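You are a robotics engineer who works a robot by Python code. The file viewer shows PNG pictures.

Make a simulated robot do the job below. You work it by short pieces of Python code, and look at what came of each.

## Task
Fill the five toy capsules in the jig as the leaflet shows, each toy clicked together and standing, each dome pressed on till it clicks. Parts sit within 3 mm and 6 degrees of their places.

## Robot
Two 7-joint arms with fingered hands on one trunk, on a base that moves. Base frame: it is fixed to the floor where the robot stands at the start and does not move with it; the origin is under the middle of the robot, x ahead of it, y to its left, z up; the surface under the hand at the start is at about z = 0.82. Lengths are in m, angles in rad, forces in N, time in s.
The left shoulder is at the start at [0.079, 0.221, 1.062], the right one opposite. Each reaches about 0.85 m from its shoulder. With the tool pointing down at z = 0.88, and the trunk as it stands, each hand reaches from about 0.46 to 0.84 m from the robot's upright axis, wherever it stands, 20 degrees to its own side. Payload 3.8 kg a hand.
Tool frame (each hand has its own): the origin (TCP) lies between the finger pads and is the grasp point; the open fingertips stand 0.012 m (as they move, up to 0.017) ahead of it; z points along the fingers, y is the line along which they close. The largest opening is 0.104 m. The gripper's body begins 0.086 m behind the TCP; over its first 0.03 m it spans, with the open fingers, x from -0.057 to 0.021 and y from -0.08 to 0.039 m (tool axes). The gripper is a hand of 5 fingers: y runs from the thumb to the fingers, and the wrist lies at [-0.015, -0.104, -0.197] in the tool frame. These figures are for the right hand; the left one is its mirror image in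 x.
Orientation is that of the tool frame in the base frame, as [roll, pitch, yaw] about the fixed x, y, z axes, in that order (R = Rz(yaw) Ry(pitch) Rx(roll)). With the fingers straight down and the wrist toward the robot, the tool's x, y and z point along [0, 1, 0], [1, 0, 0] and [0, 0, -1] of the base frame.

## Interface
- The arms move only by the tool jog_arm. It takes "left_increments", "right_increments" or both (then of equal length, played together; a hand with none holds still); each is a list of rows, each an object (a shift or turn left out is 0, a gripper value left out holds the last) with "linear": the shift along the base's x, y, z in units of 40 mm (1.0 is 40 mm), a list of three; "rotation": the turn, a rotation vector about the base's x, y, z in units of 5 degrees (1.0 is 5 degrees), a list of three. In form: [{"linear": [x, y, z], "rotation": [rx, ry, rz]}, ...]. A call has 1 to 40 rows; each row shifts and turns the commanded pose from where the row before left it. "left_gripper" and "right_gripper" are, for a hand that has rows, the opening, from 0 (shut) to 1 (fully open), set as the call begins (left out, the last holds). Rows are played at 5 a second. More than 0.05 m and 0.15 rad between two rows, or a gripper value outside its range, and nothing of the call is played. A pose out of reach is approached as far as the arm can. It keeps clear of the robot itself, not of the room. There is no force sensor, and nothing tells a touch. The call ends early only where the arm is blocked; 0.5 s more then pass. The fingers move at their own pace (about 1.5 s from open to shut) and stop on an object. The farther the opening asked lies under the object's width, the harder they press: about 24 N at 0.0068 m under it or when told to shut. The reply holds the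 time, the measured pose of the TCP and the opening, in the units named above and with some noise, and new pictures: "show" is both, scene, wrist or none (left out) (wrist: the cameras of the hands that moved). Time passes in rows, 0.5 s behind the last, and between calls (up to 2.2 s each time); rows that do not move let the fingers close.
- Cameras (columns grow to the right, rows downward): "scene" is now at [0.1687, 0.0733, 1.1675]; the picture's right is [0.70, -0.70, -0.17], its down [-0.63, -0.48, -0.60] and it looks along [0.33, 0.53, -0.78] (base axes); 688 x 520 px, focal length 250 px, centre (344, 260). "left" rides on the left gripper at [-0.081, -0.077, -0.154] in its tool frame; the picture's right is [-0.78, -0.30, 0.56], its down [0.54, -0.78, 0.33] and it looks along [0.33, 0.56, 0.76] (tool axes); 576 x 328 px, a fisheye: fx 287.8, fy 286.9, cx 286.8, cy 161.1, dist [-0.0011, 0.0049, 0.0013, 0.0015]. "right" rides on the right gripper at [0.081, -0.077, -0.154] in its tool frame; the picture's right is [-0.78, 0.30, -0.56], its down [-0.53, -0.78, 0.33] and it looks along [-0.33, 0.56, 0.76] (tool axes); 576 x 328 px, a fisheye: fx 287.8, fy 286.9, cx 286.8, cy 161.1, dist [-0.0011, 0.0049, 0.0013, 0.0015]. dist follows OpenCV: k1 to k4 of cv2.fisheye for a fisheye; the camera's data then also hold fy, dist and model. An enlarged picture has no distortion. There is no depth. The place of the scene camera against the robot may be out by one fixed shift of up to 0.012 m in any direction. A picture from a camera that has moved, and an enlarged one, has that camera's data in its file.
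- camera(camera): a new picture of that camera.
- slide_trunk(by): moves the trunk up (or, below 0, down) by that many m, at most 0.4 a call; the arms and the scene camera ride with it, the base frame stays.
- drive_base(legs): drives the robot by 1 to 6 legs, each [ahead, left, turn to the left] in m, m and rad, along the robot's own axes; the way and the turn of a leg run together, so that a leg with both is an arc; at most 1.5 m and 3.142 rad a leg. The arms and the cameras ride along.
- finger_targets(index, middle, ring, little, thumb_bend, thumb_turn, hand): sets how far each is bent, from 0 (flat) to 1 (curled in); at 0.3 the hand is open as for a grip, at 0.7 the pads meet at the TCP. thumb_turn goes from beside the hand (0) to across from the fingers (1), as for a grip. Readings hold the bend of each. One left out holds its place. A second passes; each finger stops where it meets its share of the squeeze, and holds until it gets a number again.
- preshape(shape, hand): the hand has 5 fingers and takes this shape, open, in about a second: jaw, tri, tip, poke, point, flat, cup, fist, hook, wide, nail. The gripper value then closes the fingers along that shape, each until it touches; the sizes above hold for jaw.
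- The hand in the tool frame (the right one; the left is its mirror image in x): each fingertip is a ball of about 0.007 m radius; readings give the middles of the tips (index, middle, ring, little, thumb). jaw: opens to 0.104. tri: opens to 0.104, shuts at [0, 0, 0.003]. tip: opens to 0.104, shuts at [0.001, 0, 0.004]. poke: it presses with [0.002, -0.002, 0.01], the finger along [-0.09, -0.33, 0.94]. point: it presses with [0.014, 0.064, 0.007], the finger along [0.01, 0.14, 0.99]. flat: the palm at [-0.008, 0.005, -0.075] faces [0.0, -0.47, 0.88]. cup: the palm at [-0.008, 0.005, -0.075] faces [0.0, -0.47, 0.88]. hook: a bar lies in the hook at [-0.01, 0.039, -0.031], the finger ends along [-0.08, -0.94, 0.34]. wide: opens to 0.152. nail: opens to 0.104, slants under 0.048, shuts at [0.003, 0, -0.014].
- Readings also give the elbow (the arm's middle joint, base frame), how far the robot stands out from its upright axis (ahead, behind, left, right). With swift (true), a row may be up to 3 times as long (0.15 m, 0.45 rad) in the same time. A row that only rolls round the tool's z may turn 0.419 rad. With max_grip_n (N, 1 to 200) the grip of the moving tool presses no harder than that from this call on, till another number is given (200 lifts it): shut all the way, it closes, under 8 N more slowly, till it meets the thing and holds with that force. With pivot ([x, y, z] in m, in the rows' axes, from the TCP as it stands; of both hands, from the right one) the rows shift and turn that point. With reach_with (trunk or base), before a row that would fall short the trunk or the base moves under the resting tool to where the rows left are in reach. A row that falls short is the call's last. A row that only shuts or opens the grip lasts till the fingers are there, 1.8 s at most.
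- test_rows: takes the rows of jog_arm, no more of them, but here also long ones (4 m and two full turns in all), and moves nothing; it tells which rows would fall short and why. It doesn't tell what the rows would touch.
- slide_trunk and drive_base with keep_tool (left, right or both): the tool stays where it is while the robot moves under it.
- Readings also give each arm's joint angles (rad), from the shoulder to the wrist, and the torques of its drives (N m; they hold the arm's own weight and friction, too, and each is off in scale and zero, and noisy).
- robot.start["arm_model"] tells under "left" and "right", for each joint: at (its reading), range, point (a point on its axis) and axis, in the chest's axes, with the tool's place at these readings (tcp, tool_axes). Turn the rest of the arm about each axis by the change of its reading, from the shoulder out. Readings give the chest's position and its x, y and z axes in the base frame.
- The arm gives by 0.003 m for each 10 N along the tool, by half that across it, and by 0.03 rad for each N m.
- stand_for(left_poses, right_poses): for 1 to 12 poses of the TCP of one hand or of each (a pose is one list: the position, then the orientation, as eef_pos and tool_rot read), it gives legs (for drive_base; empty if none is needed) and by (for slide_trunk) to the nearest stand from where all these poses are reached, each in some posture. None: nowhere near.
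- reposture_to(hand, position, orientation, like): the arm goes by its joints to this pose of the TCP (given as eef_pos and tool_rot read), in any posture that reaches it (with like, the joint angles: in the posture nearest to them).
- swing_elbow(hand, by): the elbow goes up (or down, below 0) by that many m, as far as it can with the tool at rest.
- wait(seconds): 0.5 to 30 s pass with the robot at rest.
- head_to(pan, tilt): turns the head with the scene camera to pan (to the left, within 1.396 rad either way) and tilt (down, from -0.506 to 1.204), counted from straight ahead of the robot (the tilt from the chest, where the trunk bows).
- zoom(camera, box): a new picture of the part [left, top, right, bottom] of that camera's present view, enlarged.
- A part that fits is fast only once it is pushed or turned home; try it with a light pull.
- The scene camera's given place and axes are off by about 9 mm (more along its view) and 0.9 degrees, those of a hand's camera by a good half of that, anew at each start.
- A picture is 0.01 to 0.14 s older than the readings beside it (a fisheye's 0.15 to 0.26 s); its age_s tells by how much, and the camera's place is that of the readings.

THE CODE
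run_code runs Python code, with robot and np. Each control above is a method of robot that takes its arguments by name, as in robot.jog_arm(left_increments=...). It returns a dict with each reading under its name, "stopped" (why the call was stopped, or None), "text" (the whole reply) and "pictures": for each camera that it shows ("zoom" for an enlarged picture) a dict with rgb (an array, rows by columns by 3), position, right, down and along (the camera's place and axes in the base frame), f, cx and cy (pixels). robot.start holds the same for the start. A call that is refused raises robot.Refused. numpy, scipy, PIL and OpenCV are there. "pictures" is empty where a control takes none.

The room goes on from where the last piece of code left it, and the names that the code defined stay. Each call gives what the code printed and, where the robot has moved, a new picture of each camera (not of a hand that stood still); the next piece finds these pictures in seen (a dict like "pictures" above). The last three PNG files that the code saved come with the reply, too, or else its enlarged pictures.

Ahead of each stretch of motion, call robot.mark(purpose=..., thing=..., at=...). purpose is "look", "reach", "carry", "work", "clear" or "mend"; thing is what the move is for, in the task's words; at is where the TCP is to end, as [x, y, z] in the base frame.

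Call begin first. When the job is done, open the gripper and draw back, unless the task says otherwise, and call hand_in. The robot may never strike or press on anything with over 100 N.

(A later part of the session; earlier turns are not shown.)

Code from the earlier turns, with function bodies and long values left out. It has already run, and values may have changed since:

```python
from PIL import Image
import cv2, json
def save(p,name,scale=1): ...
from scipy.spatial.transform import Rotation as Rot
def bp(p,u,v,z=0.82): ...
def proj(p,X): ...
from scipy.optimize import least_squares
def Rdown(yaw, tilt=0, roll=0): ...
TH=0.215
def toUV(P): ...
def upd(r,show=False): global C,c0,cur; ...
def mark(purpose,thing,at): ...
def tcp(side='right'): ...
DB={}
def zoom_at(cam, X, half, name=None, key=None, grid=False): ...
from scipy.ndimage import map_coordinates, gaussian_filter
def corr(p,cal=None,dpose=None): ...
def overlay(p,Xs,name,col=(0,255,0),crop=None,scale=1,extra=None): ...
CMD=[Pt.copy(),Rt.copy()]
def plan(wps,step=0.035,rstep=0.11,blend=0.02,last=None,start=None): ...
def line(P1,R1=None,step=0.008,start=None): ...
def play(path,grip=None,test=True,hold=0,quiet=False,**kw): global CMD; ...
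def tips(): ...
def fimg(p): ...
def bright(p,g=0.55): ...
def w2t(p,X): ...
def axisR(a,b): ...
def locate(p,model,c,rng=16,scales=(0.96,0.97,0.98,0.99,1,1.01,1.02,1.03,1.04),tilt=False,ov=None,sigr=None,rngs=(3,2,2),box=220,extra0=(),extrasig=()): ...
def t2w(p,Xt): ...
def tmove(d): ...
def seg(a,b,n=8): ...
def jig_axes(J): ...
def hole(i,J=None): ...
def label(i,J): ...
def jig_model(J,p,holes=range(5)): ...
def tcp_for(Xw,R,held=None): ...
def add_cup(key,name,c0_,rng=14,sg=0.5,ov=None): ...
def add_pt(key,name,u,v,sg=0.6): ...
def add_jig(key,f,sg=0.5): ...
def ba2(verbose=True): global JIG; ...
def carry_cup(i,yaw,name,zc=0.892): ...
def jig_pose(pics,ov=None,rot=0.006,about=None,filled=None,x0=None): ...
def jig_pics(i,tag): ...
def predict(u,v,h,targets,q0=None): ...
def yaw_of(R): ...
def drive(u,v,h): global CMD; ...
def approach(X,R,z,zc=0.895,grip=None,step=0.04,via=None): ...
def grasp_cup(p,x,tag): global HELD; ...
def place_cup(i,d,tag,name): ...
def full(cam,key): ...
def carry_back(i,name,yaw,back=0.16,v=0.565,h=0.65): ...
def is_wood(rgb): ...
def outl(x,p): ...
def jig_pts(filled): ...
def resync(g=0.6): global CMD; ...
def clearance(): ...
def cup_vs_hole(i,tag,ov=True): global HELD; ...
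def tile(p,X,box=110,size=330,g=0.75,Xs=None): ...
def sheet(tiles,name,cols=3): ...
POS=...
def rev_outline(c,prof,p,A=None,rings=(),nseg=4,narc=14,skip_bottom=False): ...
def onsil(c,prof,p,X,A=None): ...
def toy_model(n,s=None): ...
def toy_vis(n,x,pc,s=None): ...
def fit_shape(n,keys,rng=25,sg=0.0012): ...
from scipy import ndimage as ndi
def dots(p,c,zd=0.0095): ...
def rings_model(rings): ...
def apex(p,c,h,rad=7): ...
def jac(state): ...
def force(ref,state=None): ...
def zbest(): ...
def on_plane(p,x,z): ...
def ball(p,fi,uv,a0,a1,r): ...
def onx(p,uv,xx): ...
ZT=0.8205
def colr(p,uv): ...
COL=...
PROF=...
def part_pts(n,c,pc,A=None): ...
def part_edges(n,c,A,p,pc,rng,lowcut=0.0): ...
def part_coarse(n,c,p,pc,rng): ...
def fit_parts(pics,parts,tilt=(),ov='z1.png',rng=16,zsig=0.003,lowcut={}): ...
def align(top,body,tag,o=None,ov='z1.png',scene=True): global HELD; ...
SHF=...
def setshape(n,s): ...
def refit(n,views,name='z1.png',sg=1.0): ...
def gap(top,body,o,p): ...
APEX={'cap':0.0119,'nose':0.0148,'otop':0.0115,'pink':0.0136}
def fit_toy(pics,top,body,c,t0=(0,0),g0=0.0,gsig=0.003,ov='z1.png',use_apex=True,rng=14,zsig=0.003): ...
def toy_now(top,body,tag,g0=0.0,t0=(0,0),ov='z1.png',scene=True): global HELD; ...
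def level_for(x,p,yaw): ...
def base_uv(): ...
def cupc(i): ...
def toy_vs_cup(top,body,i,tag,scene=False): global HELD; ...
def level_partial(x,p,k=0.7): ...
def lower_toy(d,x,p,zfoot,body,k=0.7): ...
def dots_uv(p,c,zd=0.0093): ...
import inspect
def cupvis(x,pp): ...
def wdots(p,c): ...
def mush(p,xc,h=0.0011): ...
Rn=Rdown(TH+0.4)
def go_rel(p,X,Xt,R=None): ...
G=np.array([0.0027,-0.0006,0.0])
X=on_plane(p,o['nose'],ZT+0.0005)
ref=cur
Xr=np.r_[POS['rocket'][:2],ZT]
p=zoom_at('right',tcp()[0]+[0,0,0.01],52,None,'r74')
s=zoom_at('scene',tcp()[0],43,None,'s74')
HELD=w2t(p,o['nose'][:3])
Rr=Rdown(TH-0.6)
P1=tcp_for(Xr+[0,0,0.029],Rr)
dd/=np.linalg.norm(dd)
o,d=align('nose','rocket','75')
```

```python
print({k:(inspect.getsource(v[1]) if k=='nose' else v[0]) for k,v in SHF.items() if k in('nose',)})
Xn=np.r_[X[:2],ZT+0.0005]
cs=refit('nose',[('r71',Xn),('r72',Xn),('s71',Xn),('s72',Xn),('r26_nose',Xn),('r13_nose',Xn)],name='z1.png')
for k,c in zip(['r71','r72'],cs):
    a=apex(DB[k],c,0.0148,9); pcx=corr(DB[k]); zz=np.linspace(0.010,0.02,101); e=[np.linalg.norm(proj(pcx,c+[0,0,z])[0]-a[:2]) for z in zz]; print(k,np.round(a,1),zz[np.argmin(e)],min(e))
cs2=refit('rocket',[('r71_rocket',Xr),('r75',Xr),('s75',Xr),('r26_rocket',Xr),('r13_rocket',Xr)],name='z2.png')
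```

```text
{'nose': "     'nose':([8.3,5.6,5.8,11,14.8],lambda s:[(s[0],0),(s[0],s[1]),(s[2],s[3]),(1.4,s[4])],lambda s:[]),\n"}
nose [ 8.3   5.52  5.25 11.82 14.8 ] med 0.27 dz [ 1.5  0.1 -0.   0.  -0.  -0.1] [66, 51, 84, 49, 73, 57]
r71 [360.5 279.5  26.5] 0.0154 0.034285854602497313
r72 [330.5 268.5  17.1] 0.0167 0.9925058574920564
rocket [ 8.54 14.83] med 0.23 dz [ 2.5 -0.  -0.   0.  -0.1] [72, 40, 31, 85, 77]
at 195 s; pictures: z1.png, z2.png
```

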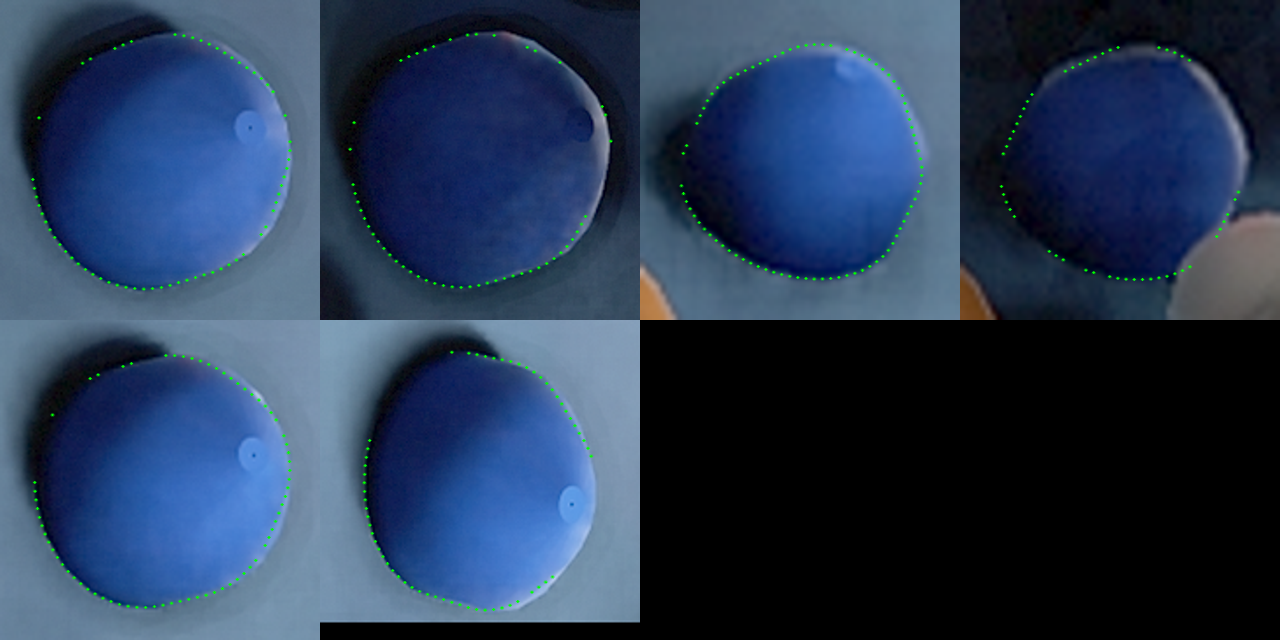

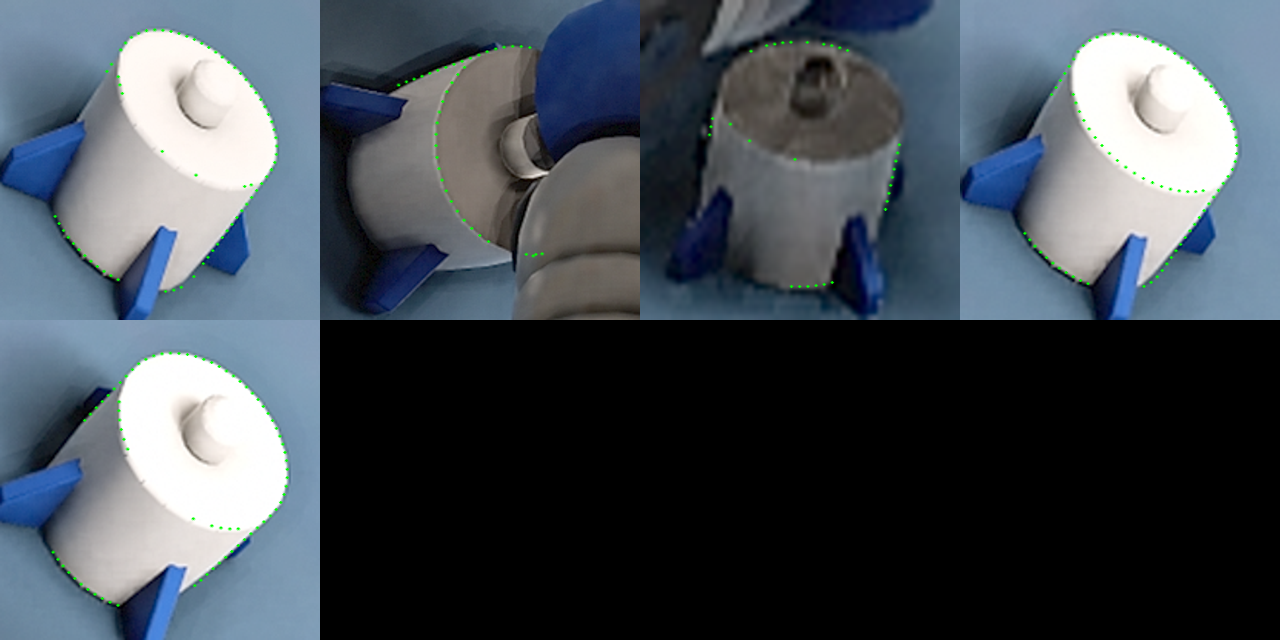

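```python
setshape('nose',[8.3,5.52,5.25,11.82,15.3]); APEX['nose']=0.0153
def tipdisk(p,c,rad=12):
    pc=corr(p); u,v=proj(pc,c)[0]; g=np.log(p['rgb'].astype(float).sum(2)+10); d=gaussian_filter(g,9.0)-gaussian_filter(g,3.5)
    w=d[int(v)-rad:int(v)+rad+1,int(u)-rad:int(u)+rad+1]; j,i=np.unravel_index(w.argmax(),w.shape); u,v=int(u)-rad+i,int(v)-rad+j
    W=g[v-9:v+10,u-9:u+10]; th=(np.median(W[7:12,7:12])+np.median(np.r_[W[0],W[-1],W[:,0],W[:,-1]]))/2; lab,_=ndi.label(W<th); yy,xx=np.nonzero(lab==lab[9,9])
    return np.array([u-9+xx.mean()+.5,v-9+yy.mean()+.5])
def fit2(pics,parts,top,tip=None,zsig=None,ov='z1.png',rng=16,tsig=0.1,t0=(0,0),show_all=False):
    names=list(parts); pcs=[corr(p) for p in pics]; N=len(names); zsig=zsig or {}
    cs=[[part_coarse(n,np.array(parts[n]),p,pc,rng if p['cam']=='right' else 9)[0] for n in names] for p,pc in zip(pics,pcs)]
    x=np.r_[np.concatenate([np.r_[c,t0 if n==top else (0,0)] for c,n in zip(cs[0],names)]),np.concatenate([np.mean(np.array(cs[j])-np.array(cs[0]),0) for j in range(1,len(pics))]) if len(pics)>1 else []]; x0=x.copy()
    def pose(x,i,j): return x[5*i:5*i+3]+(x[5*N+3*(j-1):5*N+3*j] if j else 0),axisR(*x[5*i+3:5*i+5])
    it_=names.index(top) if top else None
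    for it,r_ in enumerate((4,3,3,2,2)):
        obs={(i,j):part_edges(n,cs[j][i] if it==0 else pose(x,i,j)[0],pose(x,i,j)[1],pics[j],pcs[j],r_) for i,n in enumerate(names) for j in range(len(pics))}
        ap=None
        if tip is not None: c,A=pose(x,it_,0); ap=tip(pics[0],c+A[:,2]*APEX[top])
        def res(x,pr=True):
            o=[]
            for (i,j),(X,m,nn) in obs.items():
                c,A=pose(x,i,j)
                if len(X): o.append(((proj(pcs[j],X@A.T+c)-m)*nn).sum(1))
            if pr:
                for i,n in enumerate(names): o.append(np.r_[[(x[5*i+2]-parts[n][2])/zsig.get(n,0.002)]*4,(x[5*i+3:5*i+5]-x0[5*i+3:5*i+5])/(tsig if n==top else 1e-5)])
                o.append((x[5*N:]-x0[5*N:])/0.004)
                if ap is not None: c,A=pose(x,it_,0); o+=[proj(pcs[0],c+A[:,2]*APEX[top])[0]-ap]*8
            return np.concatenate(o)
        x=least_squares(res,x,loss='cauchy' if it>1 else 'soft_l1',f_scale=0.8,x_scale=1e-3).x
    out={}
    for i,n in enumerate(names):
        out[n]=x[5*i:5*i+5]; s='%s pts %s uv %s'%(n,[len(obs[i,j][0]) for j in range(len(pics))],toUV(x[5*i:5*i+3]))
        if pics[0]['cam']=='right': s+=' tool %s'%(w2t(pics[0],x[5*i:5*i+3])*1e3).round(1)
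        if n==top: s+=' lean uv %s'%np.degrees(toUV(axisR(*x[5*i+3:5*i+5])[:,2])[:2]).round(1)
        print(s)
    print('  med px',np.median(np.abs(res(x,False))).round(2),'shift',(toUV(x[5*N:5*N+3])*1e3).round(1) if len(pics)>1 else '')
    if N==2: print('  top - body mm',(toUV(x[:3]-x[5:8])*1e3).round(2))
    if ov:
        tl=[]
        for j,(p,pc) in enumerate(zip(pics,pcs)):
            W=np.vstack([obs[i,j][0]@pose(x,i,j)[1].T+pose(x,i,j)[0] for i in range(N)])
            Wa=np.vstack([part_pts(names[i],pose(x,i,j)[0],pc,pose(x,i,j)[1])[0]@pose(x,i,j)[1].T+pose(x,i,j)[0] for i in range(N)])
            ax=np.vstack([pose(x,i,j)[0]+np.outer([0,PROF[names[i]][-1][1]*1e-3],pose(x,i,j)[1][:,2]) for i in range(N)])
            uv=proj(pc,Wa); mid=(uv.max(0)+uv.min(0))/2; b=int(np.ptp(uv,axis=0).max()*0.62)+5
            im=overlay(bright(p,0.55),Wa,None,col=(255,255,0),crop=(int(mid[0]-b),int(mid[1]-b),int(mid[0]-b)+2*b,int(mid[1]-b)+2*b),scale=560/(2*b),extra=[(W,(0,255,0)),(ax,(255,0,0))]); tl.append(cv2.resize(im,(560,560)))
        sheet(tl,ov,len(tl))
    return out
H0=np.array([0.0019,-0.0019,-0.0075])
print(fit2([DB['r74']],{'nose':t2w(DB['r74'],H0)},'nose',tipdisk,ov='z2.png'))
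o=fit2([DB['r75'],DB['s75']],{'nose':t2w(DB['r75'],H0),'rocket':o['rocket'][:3]},'nose',tipdisk)
```

```text
nose pts [47] uv [0.5463 0.5417 0.8442] tool [ 2.1 -2.2 -8.6] lean uv [2.8 0.5]
  med px 0.32 shift 
{'nose': array([ 0.4182,  0.6458,  0.8442, -0.0192,  0.0462])}
nose pts [38, 55] uv [0.6866 0.6899 0.8493] tool [ 1.  -1.3 -5.9] lean uv [ 3.1 -5.6]
rocket pts [40, 33] uv [0.6858 0.69   0.8205] tool [ 0.7 -2.  22.9]
  med px 0.32 shift [ 2.4  5.  -2. ]
  top - body mm [ 0.81 -0.17 28.77]
at 195 s; pictures: z2.png, z1.png
```

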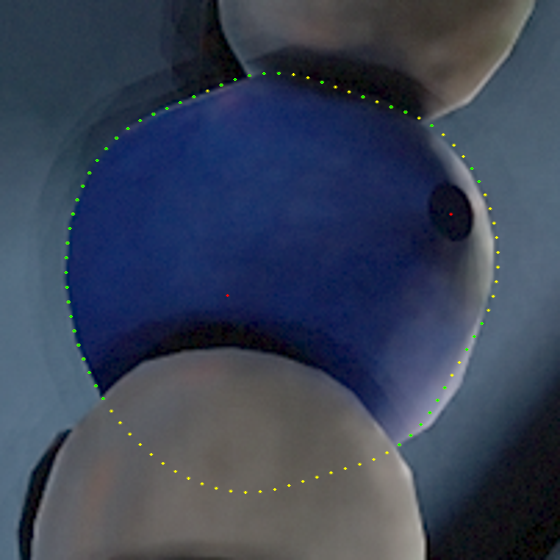

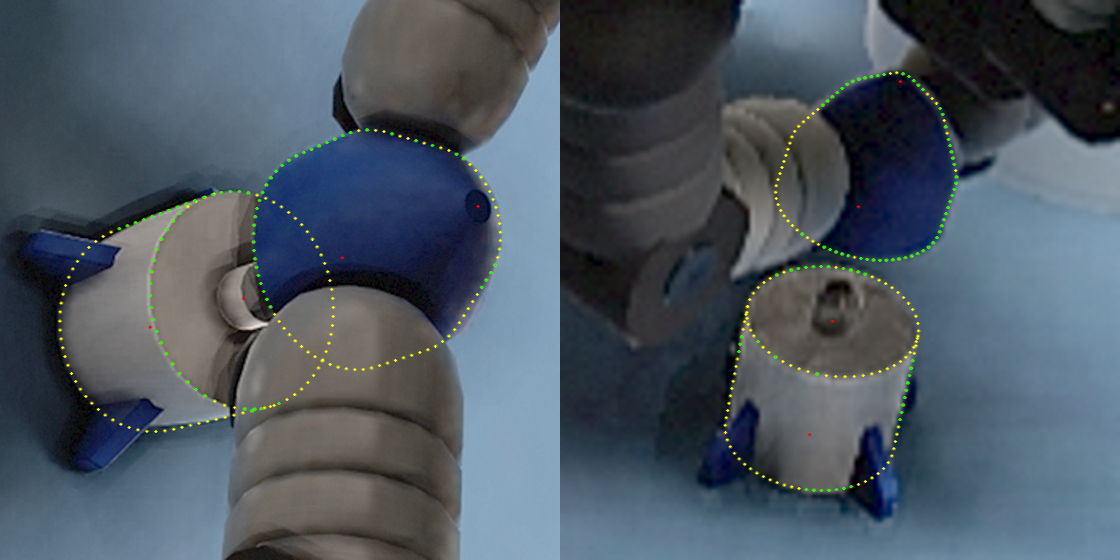

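```python
def move_top(o,top,body,p,dz,k=0.7,gain=1.0):
    """pose that levels the held top and puts its base dz over the body's foot"""
    n=axisR(*o[top][3:5])[:,2]; R1=Rot.from_rotvec(np.cross(n,[0,0,1.])*k).as_matrix()@CMD[1]; h=w2t(p,o[top][:3])
    d=o[body][:3]+[0,0,dz]-o[top][:3]; d[:2]*=gain
    return CMD[0]+CMD[1]@h+d-R1@h,R1
def look2(top,body,tag,o,tip=None,zs=0.002,scene=True):
    global HELD
    Xb=o[body][:3]; p=zoom_at('right',tcp()[0]+tcp()[1]@HELD,52,None,'r'+tag); pics=[p]
    if scene: pics.append(zoom_at('scene',Xb+[0,0,0.018],43,None,'s'+tag))
    o=fit2(pics,{top:t2w(p,HELD),body:np.r_[Xb[:2],ZT+0.0003]},top,tip,zsig={top:zs,body:0.002}); HELD=w2t(p,o[top][:3]); return o,p
HELD=w2t(DB['r75'],o['nose'][:3])
P1,R1=move_top(o,'nose','rocket',DB['r75'],0.0205,0.75)
r=play([(CMD[0]+(P1-CMD[0])*k,Rr_) for k,Rr_ in zip((0.45,0.85,1.0),[line(P1,R1,step=1)[0][1]]*3)],hold=2); tips()
o,p=look2('nose','rocket','76',o,tipdisk)
```

```text
t 196.4 cmd [0.6871 0.6885 0.8331] rd-cmd [-0.3  1.1  0.5] cam-cmd [-0.4  0.  -0.8] rot [ 1.  1. -9.] [  2.  -1. -10.] w 0.0121
tips [[4.3, 11.9, -13.5], [-9.1, -3.7, -56.7], [3.3, -15.2, -15.2]] bend [0.74, 1.0, 1.0, 1.0, 0.5, 1.0]
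nose pts [43, 60] uv [0.6861 0.6912 0.8383] tool [ 1.6 -1.5 -6.3] lean uv [-0.  -0.6]
rocket pts [40, 19] uv [0.686 0.691 0.821] tool [ 2.  -2.8 11.1]
  med px 0.37 shift [12.8  5.3 -9.4]
  top - body mm [ 0.08  0.17 17.38]
at 196 s; pictures: scene, right, z1.png
```

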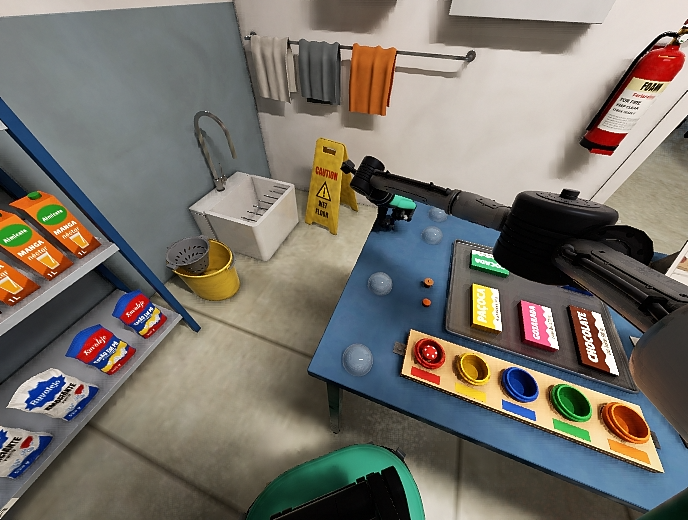

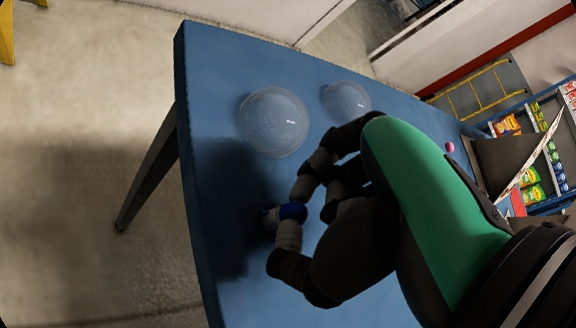

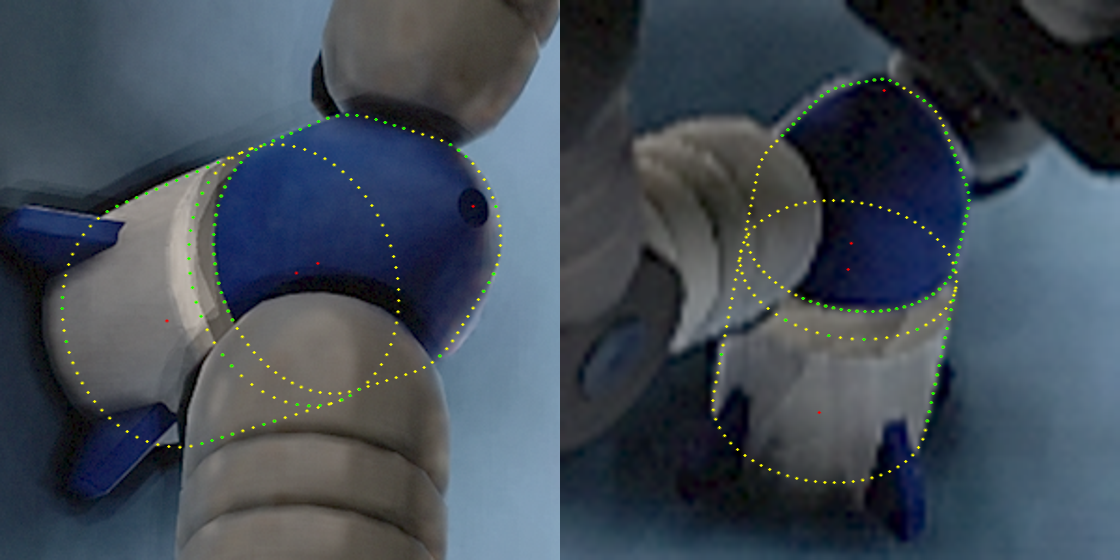

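```python
src=inspect.getsource(fit2).replace("show_all=False):","show_all=False,init=None):").replace("    x=np.r_[np.concatenate([np.r_[c,t0","    if init: cs=[[np.array(init[n][j]) if n in init else cs[j][i] for i,n in enumerate(names)] for j in range(len(pics))]\n    x=np.r_[np.concatenate([np.r_[c,t0")
exec(src); FIT2SRC=src
p,s=DB['r76'],DB['s76']; pcs=[corr(p),corr(s)]
cn=[part_coarse('nose',o['nose'][:3],q,qc,16 if q is p else 9)[0] for q,qc in zip((p,s),pcs)]
for dz in (0.0192,0.020):
    o2=fit2([p,s],{'nose':o['nose'][:3]+[0,0,0.001],'rocket':o['rocket'][:3]-[0,0,0.001]},'nose',tipdisk,init={'rocket':[c-[0,0,dz] for c in cn]},t0=o['nose'][3:5])
```

```text
nose pts [42, 60] uv [0.686  0.6915 0.8387] tool [ 1.8 -1.7 -6.7] lean uv [ 0.  -0.3]
rocket pts [34, 29] uv [0.6861 0.6914 0.8193] tool [ 2.4 -3.  12.7]
  med px 0.28 shift [12.3  5.  -9.4]
  top - body mm [-0.06  0.14 19.44]
nose pts [43, 59] uv [0.6861 0.6915 0.8387] tool [ 1.8 -1.7 -6.6] lean uv [ 0.  -0.3]
rocket pts [34, 29] uv [0.6861 0.6914 0.8193] tool [ 2.4 -3.  12.7]
  med px 0.29 shift [11.9  5.  -9.1]
  top - body mm [-0.05  0.13 19.43]
at 196 s; pictures: z1.png
```

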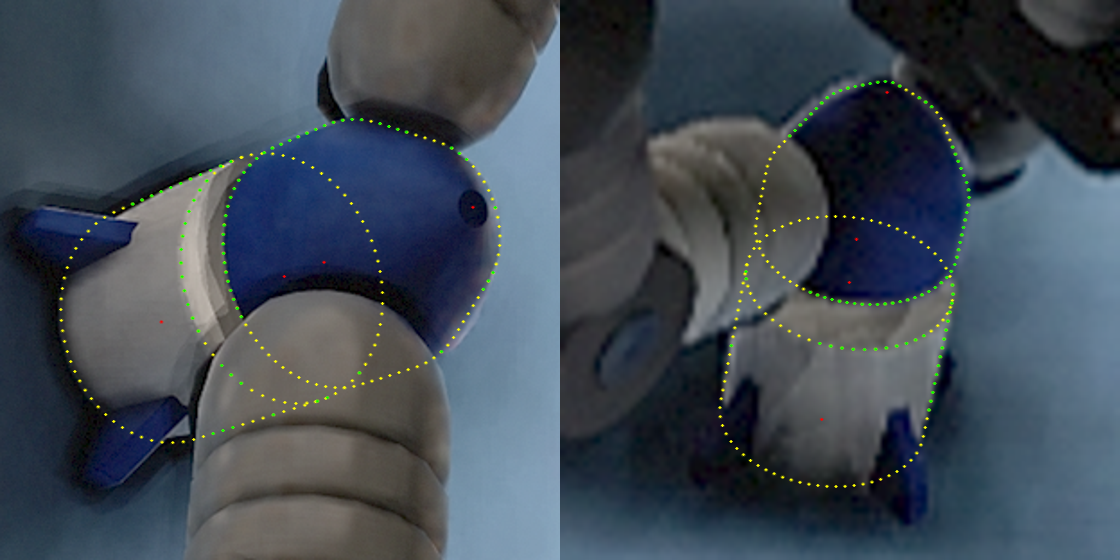

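```python
o=o2; HELD=w2t(p,o['nose'][:3])
def look3(top,body,tag,o,dz,tip=None,scene=True,tsig=0.1):
    global HELD
    Xb=o[body][:3]; p=zoom_at('right',tcp()[0]+tcp()[1]@HELD,52,None,'r'+tag); pics=[p]
    if scene: pics.append(zoom_at('scene',Xb+[0,0,0.018],43,None,'s'+tag))
    c=t2w(p,HELD); cn=[part_coarse(top,c,q,corr(q),16 if q is p else 9)[0] for q in pics]
    o=fit2(pics,{top:c,body:c-[0,0,dz]},top,tip,init={body:[q-[0,0,dz] for q in cn]},t0=o[top][3:5],tsig=tsig); HELD=w2t(p,o[top][:3]); return o,p
mark('work','blue nose',CMD[0]-[0,0,0.007])
ref=cur; Pa=CMD[0].copy()
r=play([(Pa-[0,0,z],CMD[1]) for z in (0.0015,0.003,0.0045,0.006,0.007)],hold=2); force(ref); tips()
o,p=look3('nose','rocket','77',o,0.0155,tipdisk)
```

```text
t 197.9 cmd [0.6871 0.6885 0.8261] rd-cmd [-0.4  0.9  3. ] cam-cmd [-0.  -0.3  0.9] rot [  2.  -0. -10.] [ 4.  0. -7.] w 0.0125
dtau [-1.41 -0.25 -0.69 -0.11  0.54  0.15 -0.06] force on hand N [ 0.4 -0.3  3.4]
tips [[4.3, 11.9, -13.5], [-9.1, -3.7, -56.7], [3.2, -14.2, -15.9]] bend [0.74, 1.0, 1.0, 1.0, 0.5, 1.0]
nose pts [44, 61] uv [0.6866 0.6906 0.8329] tool [ 1.5 -1.3 -6.1] lean uv [ 1.1 -3.9]
rocket pts [21, 8] uv [0.6867 0.6903 0.8181] tool [ 1.8 -2.2  8.7]
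  med px 0.33 shift [ 9.7  6.3 -6.2]
  top - body mm [-0.1   0.24 14.88]
at 198 s; pictures: scene, right, z1.png
```

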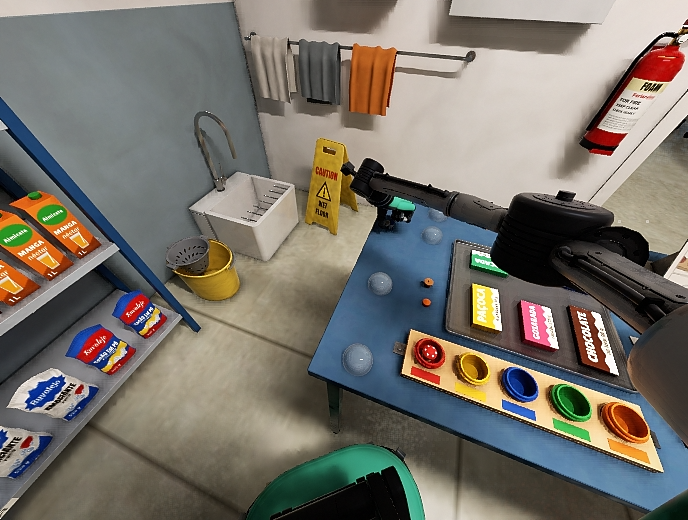

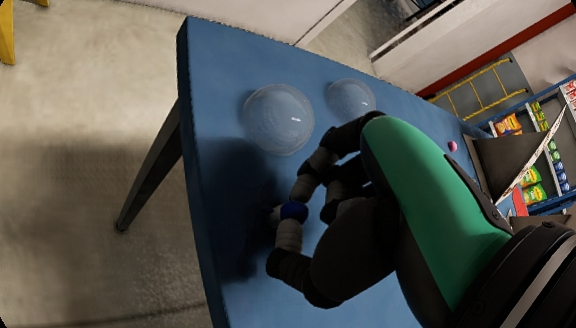

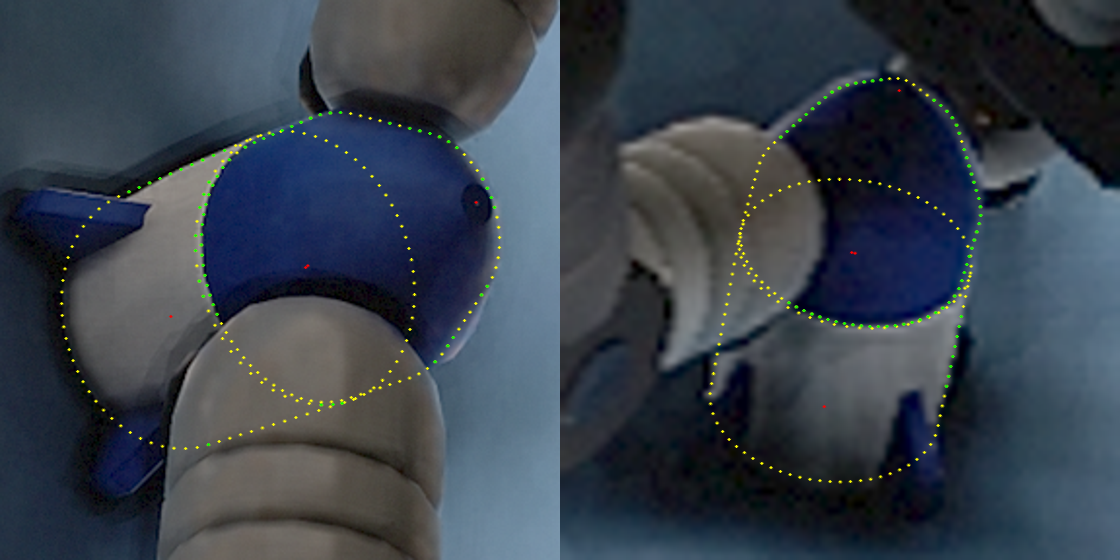

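```python
Image.fromarray(bright(DB['r77'],0.5)['rgb']).crop((130,190,400,420)).resize((810,690),Image.BICUBIC).save('z3.png')
Ra=CMD[1]; Pa=CMD[0].copy()
# body axis in commanded coordinates (unloaded)
Ax=Pa+Ra@w2t(p,o['rocket'][:3]); Ax[2]=0
Rr=Rdown(TH-0.6)
CR_=np.array([0.0033,-0.0010,0.0])
P1=Ax-Rr@CR_; P1[2]=Pa[2]+0.0205; print(toUV(Pa),toUV(P1))
r=play([(Pa+[0,0,0.001],Ra),(Pa+[0,0,0.005],Ra),(np.r_[(Pa+P1)[:2]/2,Pa[2]+0.014],Rr),(P1,Rr)],grip=0.022,max_grip_n=200,quiet=True)
r=play([],grip=0.003,hold=2); tips()
p=zoom_at('right',o['nose'][:3],52,None,'r78'); s=zoom_at('scene',o['nose'][:3],43,None,'s78')
x=fit_toy([p,s],'nose','rocket',np.r_[o['nose'][:2],ZT+0.0148],use_apex=False,zsig=0.001)
save(bright(p,0.6),'z2.png')
```

```text
[0.6871 0.6885 0.8261] [0.6856 0.6873 0.8466]
t 201.0 cmd [0.6856 0.6873 0.8466] rd-cmd [-0.7  0.4  0.4] cam-cmd [-0.7  0.2  0.3] rot [ 2.  3. -7.] [ 1.  3. -7.] w 0.0023
tips [[4.6, 8.3, -12.4], [-9.7, -4.1, -47.7], [3.1, -8.9, -15.1]] bend [0.75, 0.93, 0.95, 0.96, 0.5, 1.0]
nose uv [0.6864 0.6942 0.8366] tool [ 6.3 -2.6 10.3] lean uv deg [0.3 0.2] gap mm -4.37 pts [56, 57, 16, 13] med 0.25 apex None
at 201 s; pictures: scene, right, z3.png, z1.png, z2.png
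```

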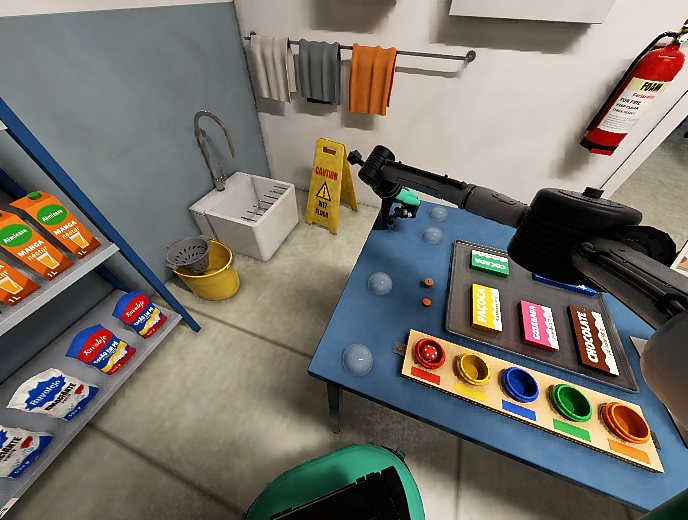

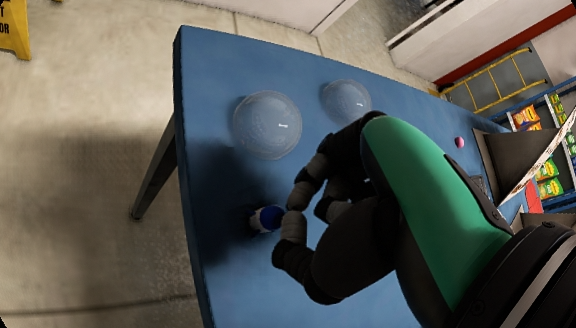

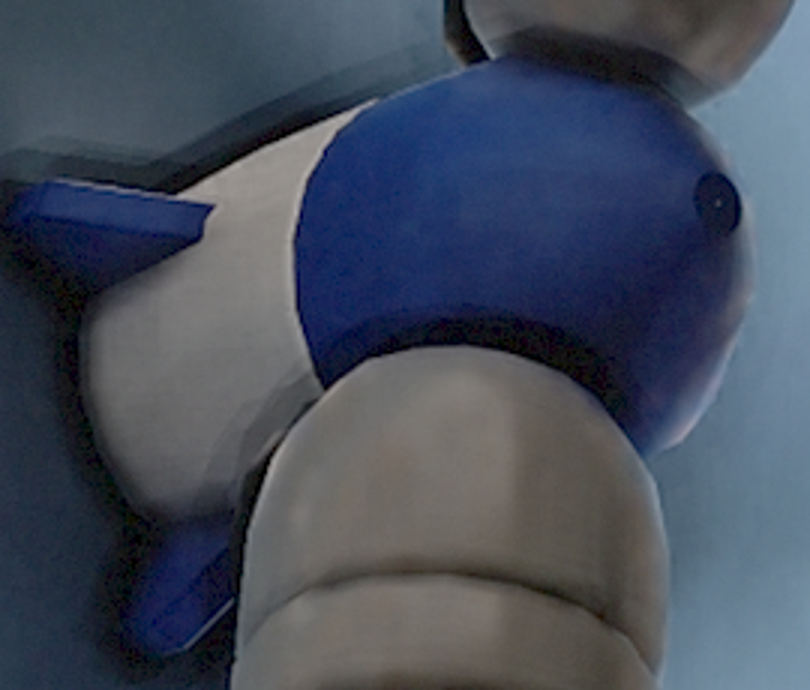

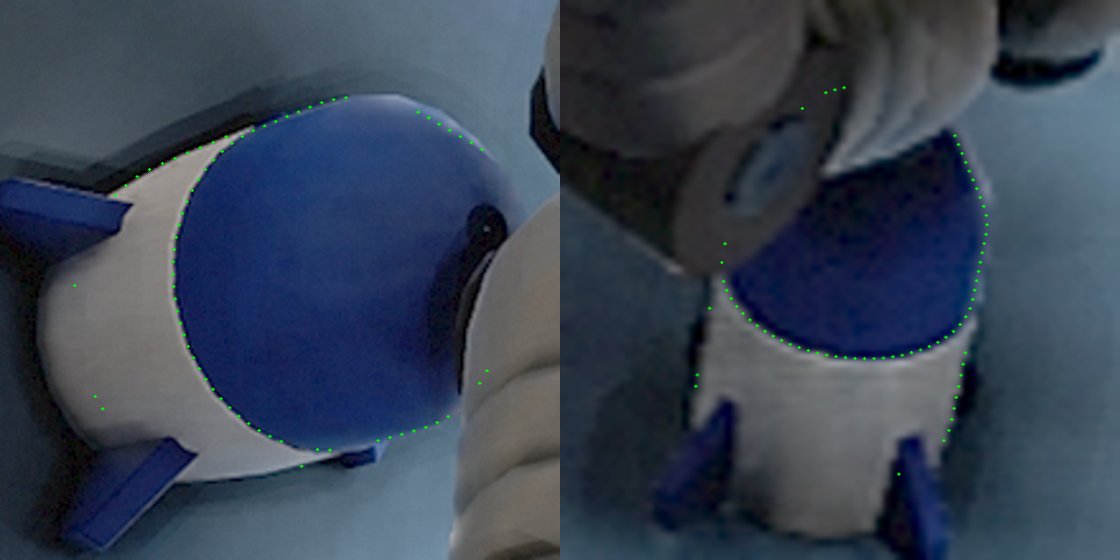

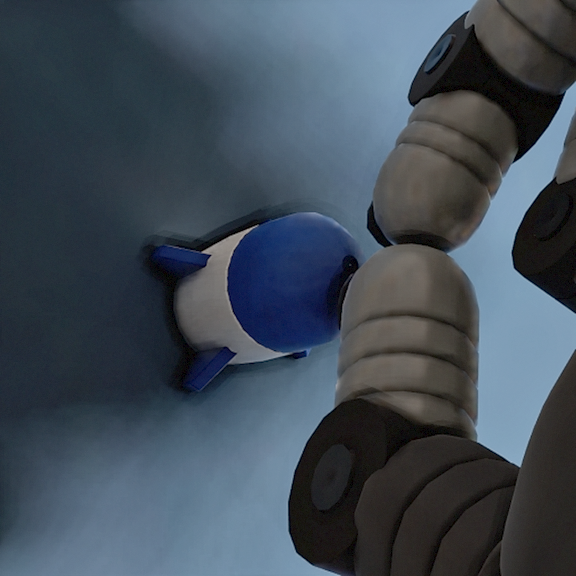

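```python
def fins(p,c,z=0.002):
    pc=corr(p); cl=p['rgb'].reshape(-1,3).astype(float)+2; m=((cl[:,2]>1.7*cl[:,1])&(cl[:,2]>2.0*cl[:,0])).reshape(p['rgb'].shape[:2])
    lab,n=ndi.label(ndi.binary_opening(m,iterations=1)); out=[]
    for i in range(1,n+1):
        yy,xx=np.nonzero(lab==i); X=bp(pc,xx.mean()+.5,yy.mean()+.5,z+ZT)
        if len(yy)>25 and np.linalg.norm((X-c)[:2])<0.045: out.append((len(yy),(toUV(X)*1e3).round(1)[:2].tolist(),(round(xx.mean(),1),round(yy.mean(),1))))
    return out
for k in ('s75','s76','s77','s78','r75','r76','r77','r78'): print(k,fins(DB[k],Xr,0.004))
p=DB['r78']; s=DB['s78']
oo=fit2([p],{'nose':x[:3]},'nose',None,tsig=0.005,zsig={'nose':0.01})
print((w2t(p,oo['nose'][:3])*1e3).round(1))
```

```text
s75 [(534, [721.3, 694.4], (np.float64(366.2), np.float64(240.1))), (144, [675.5, 701.0], (np.float64(330.4), np.float64(293.8))), (114, [677.3, 686.2], (np.float64(362.0), np.float64(299.0)))]
s76 [(39, [719.4, 702.9], (np.float64(348.0), np.float64(240.6))), (543, [708.1, 694.1], (np.float64(360.3), np.float64(258.5))), (100, [677.7, 686.4], (np.float64(361.4), np.float64(300.6)))]
s77 [(61, [715.3, 702.0], (np.float64(350.3), np.float64(240.1))), (560, [702.2, 694.0], (np.float64(360.1), np.float64(260.0))), (98, [679.3, 687.1], (np.float64(363.2), np.float64(292.4)))]
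s78 [(724, [702.2, 697.5], (np.float64(353.4), np.float64(252.2))), (123, [676.5, 703.7], (np.float64(328.0), np.float64(281.5))), (118, [678.7, 688.5], (np.float64(360.3), np.float64(286.4)))]
r75 [(12275, [691.6, 668.0], (np.float64(307.1), np.float64(273.5))), (38, [695.8, 684.8], (np.float64(203.1), np.float64(257.4))), (1238, [692.1, 698.9], (np.float64(117.5), np.float64(296.5))), (1338, [677.8, 697.6], (np.float64(145.5), np.float64(406.7)))]
r76 [(12137, [690.9, 675.5], (np.float64(298.7), np.float64(272.3))), (1439, [692.2, 701.0], (np.float64(140.4), np.float64(281.9))), (1780, [677.6, 699.9], (np.float64(171.9), np.float64(399.2)))]
r77 [(12448, [690.6, 678.8], (np.float64(303.8), np.float64(265.1))), (1519, [692.7, 700.7], (np.float64(163.9), np.float64(265.1))), (30, [681.7, 708.0], (np.float64(131.2), np.float64(363.4))), (1164, [678.1, 700.5], (np.float64(189.8), np.float64(386.0))), (30, [678.1, 707.4], (np.float64(141.4), np.float64(394.5))), (29, [678.2, 706.5], (np.float64(148.2), np.float64(392.1))), (241, [676.1, 706.7], (np.float64(150.1), np.float64(411.2))), (578, [673.4, 702.8], (np.float64(181.6), np.float64(428.7))), (63, [674.6, 707.4], (np.float64(147.4), np.float64(425.4)))]
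r78 [(13405, [687.8, 685.8], (np.float64(289.0), np.float64(281.9))), (1204, [692.8, 702.2], (np.float64(178.4), np.float64(259.4))), (1403, [678.0, 700.7], (np.float64(206.6), np.float64(370.5)))]
nose pts [55] uv [0.6864 0.6944 0.8369] tool [ 6.4 -2.7 10. ] lean uv [-0. -0.]
  med px 0.31 shift 
[ 6.4 -2.7 10. ]
at 201 s; pictures: z1.png
```

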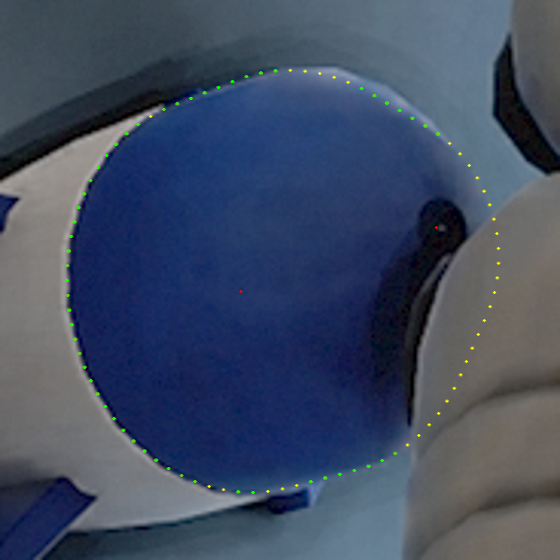

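```python
ref=cur; Pa=CMD[0]+Rr@np.array([0.0020,0,0])
def press_path(Pa,R,z0,zs,k=0.18):
    return [(Pa+R@np.array([0,-k*max(0,z-z0),z]),R) for z in zs]
r=play(press_path(Pa,Rr,0.006,(0.001,0.004,0.0065,0.0085,0.010)),hold=2); force(ref); tips()
p=zoom_at('right',o['nose'][:3],52,None,'r79'); s=zoom_at('scene',o['nose'][:3],43,None,'s79')
oo=fit2([p,s],{'nose':np.r_[x[:2],ZT+0.0142]},'nose',None,zsig={'nose':0.001})
save(bright(p,0.6),'z2.png')
```

```text
t 202.9 cmd [0.6862 0.6894 0.8366] rd-cmd [-0.6  1.1  4.8] cam-cmd [0.8 2.4 3.6] rot [  6.  -1. -10.] [ 6.  1. -7.] w 0.0055
dtau [-3.85 -0.94 -1.43 -0.32  1.04 -0.01 -0.1 ] force on hand N [ 1.4 -0.3  6.7]
tips [[3.5, 8.7, -13.8], [-8.2, -4.4, -49.8], [2.5, -9.5, -16.3]] bend [0.75, 0.95, 0.97, 0.97, 0.5, 1.0]
nose pts [47, 57] uv [0.6887 0.6948 0.8349] tool [ 3.4 -0.3  5.2] lean uv [-0.4 -3.4]
  med px 0.2 shift [-0.8  2.9 -0.6]
at 203 s; pictures: scene, right, z1.png, z2.png
```

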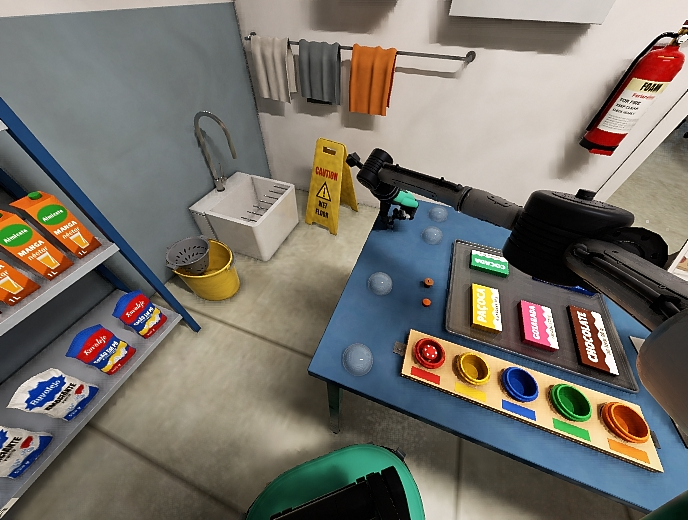

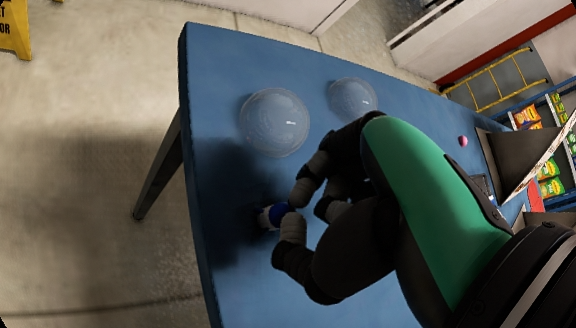

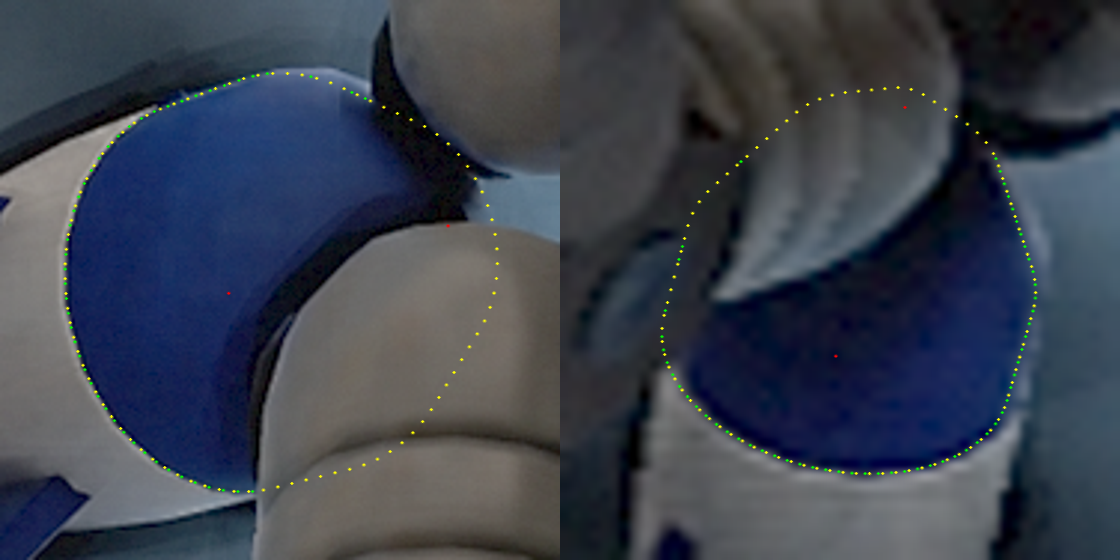

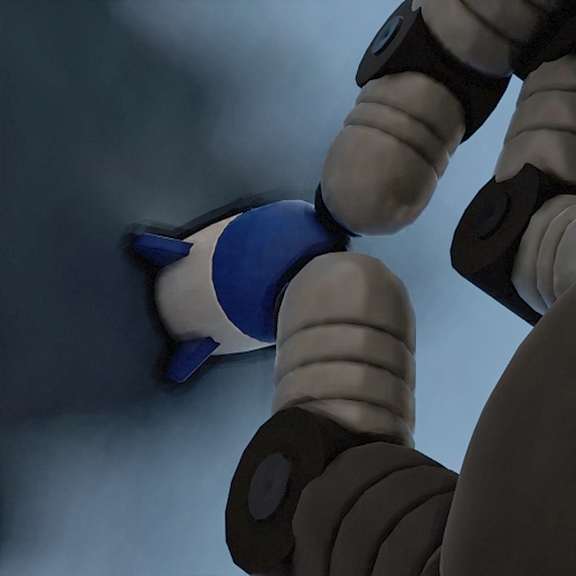

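```python
Pb=CMD[0].copy()
r=play([(Pb+Rr@np.array([0.0003*min(1,z/0.004),-0.18*z,z]),Rr) for z in (0.002,0.004,0.006,0.007)],hold=2); force(ref); tips()
p=zoom_at('right',o['nose'][:3],52,None,'r80'); s=zoom_at('scene',o['nose'][:3],43,None,'s80')
oo=fit2([p,s],{'nose':oo['nose'][:3]},'nose',None,zsig={'nose':0.001})
save(bright(p,0.6),'z2.png')
```

```text
t 204.3 cmd [0.6853 0.6904 0.8296] rd-cmd [-1.2  0.5  9.5] cam-cmd [0.1 0.2 9.5] rot [  9.  -5. -11.] [ 9. -3. -8.] w 0.0075
dtau [-9.19 -1.85 -3.9  -0.52  2.6   0.12 -0.18] force on hand N [ 2.7 -1.3 16.9]
tips [[3.8, 9.9, -15.2], [-7.7, -4.2, -53.1], [2.5, -9.5, -16.3]] bend [0.75, 0.97, 0.98, 0.99, 0.5, 1.0]
nose pts [46, 54] uv [0.6872 0.6933 0.835 ] tool [ 3.2 -0.1  4.2] lean uv [ 0.7 -3.9]
  med px 0.19 shift [ 2.1  4.8 -2.1]
at 204 s; pictures: scene, z1.png, z2.png
```

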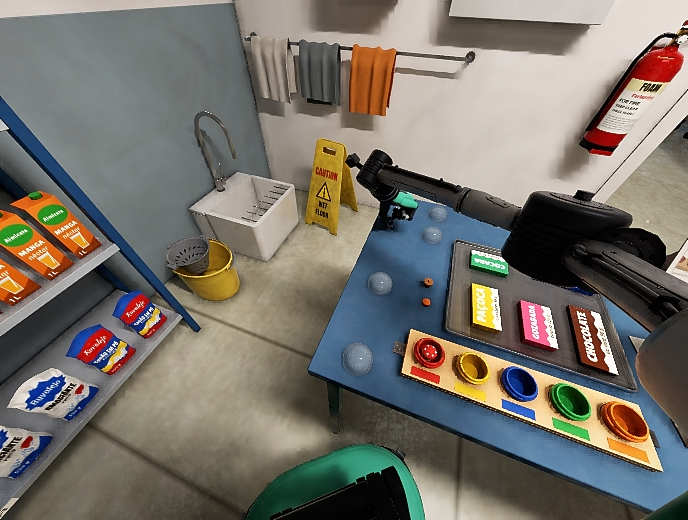

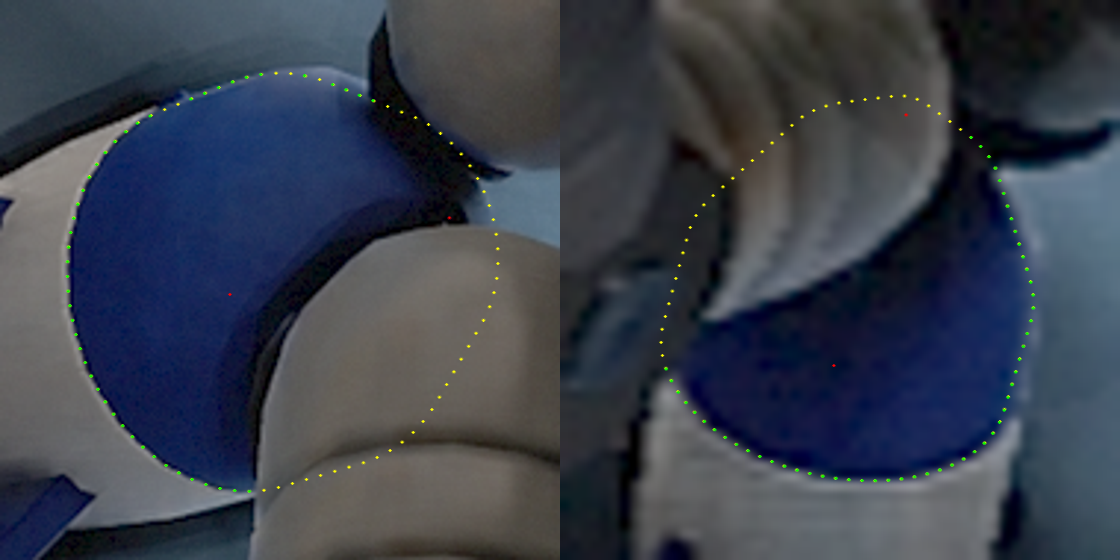

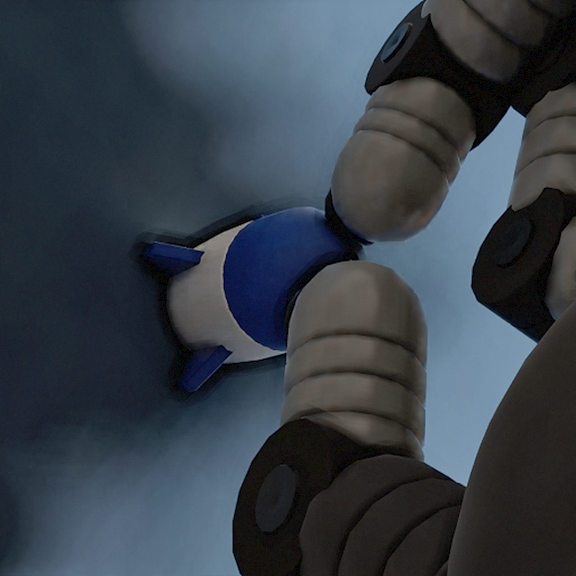

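```python
Pc=CMD[0].copy()
r=play([(Pc+Rr@np.array([0,-0.18*z,z]),Rr) for z in (0.002,0.004)],hold=1); force(ref)
zoom_at('right',o['nose'][:3],52,None,'r81')
Pu=Pa+Rr@np.array([0.0003,0,0.0045])
r=play([(CMD[0]+(Pu-CMD[0])*k,Rr) for k in (0.35,0.7,1.0)],quiet=True)
mark('reach','rocket',Pu-[0,0,0.014])
r=play([(Pu,Rr),(Pu-[0,0,0.003],Rr),(Pu-[0,0,0.008],Rr),(Pu-[0,0,0.011],Rr)],grip=0.026,hold=2); tips()
p=zoom_at('right',o['nose'][:3],52,None,'r82'); s=zoom_at('scene',o['nose'][:3],43,None,'s82')
oo=fit2([p,s],{'nose':oo['nose'][:3]},'nose',tipdisk,zsig={'nose':0.001})
tl=[]
for k in ('r77','r78','r79','r80','r81','r82'):
    q=DB[k]; c=np.mean([f_[2] for f_ in fins(q,Xr,0.004) if 900<f_[0]<3000 and f_[2][1]<330],0)
    tl.append(cv2.resize(bright(q,0.5)['rgb'][int(c[1])-60:int(c[1])+80,int(c[0])-30:int(c[0])+110],(420,420),interpolation=cv2.INTER_CUBIC))
sheet(tl,'z2.png',3)
```

```text
t 205.1 cmd [0.6847 0.6908 0.8256] rd-cmd [ 0.9  0.9 13.1] cam-cmd [-0.6  0.4 12.4] rot [  9.  -7. -12.] [ 11.  -5. -12.] w 0.0089
dtau [-13.77  -2.98  -5.17  -0.76   3.45   0.34  -0.22] force on hand N [ 2.7 -2.3 24.3]
t 207.8 cmd [0.6869 0.6892 0.8311] rd-cmd [ 0.  -1.3  0.6] cam-cmd [-0.9 -0.9  0.5] rot [ 2.  3. -9.] [-1.  5. -9.] w 0.0261
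tips [[1.5, 20.1, -14.2], [-9.1, -3.9, -47.2], [1.9, -21.0, -14.6]] bend [0.71, 0.93, 0.95, 0.96, 0.5, 1.0]
nose pts [52, 70] uv [0.687  0.6944 0.8371] tool [ 5.5 -2.7 -5.5] lean uv [ 0.6 -1.5]
  med px 0.22 shift [ 25.1   5.9 -21.9]
at 208 s; pictures: scene, right, z1.png, z2.png
```

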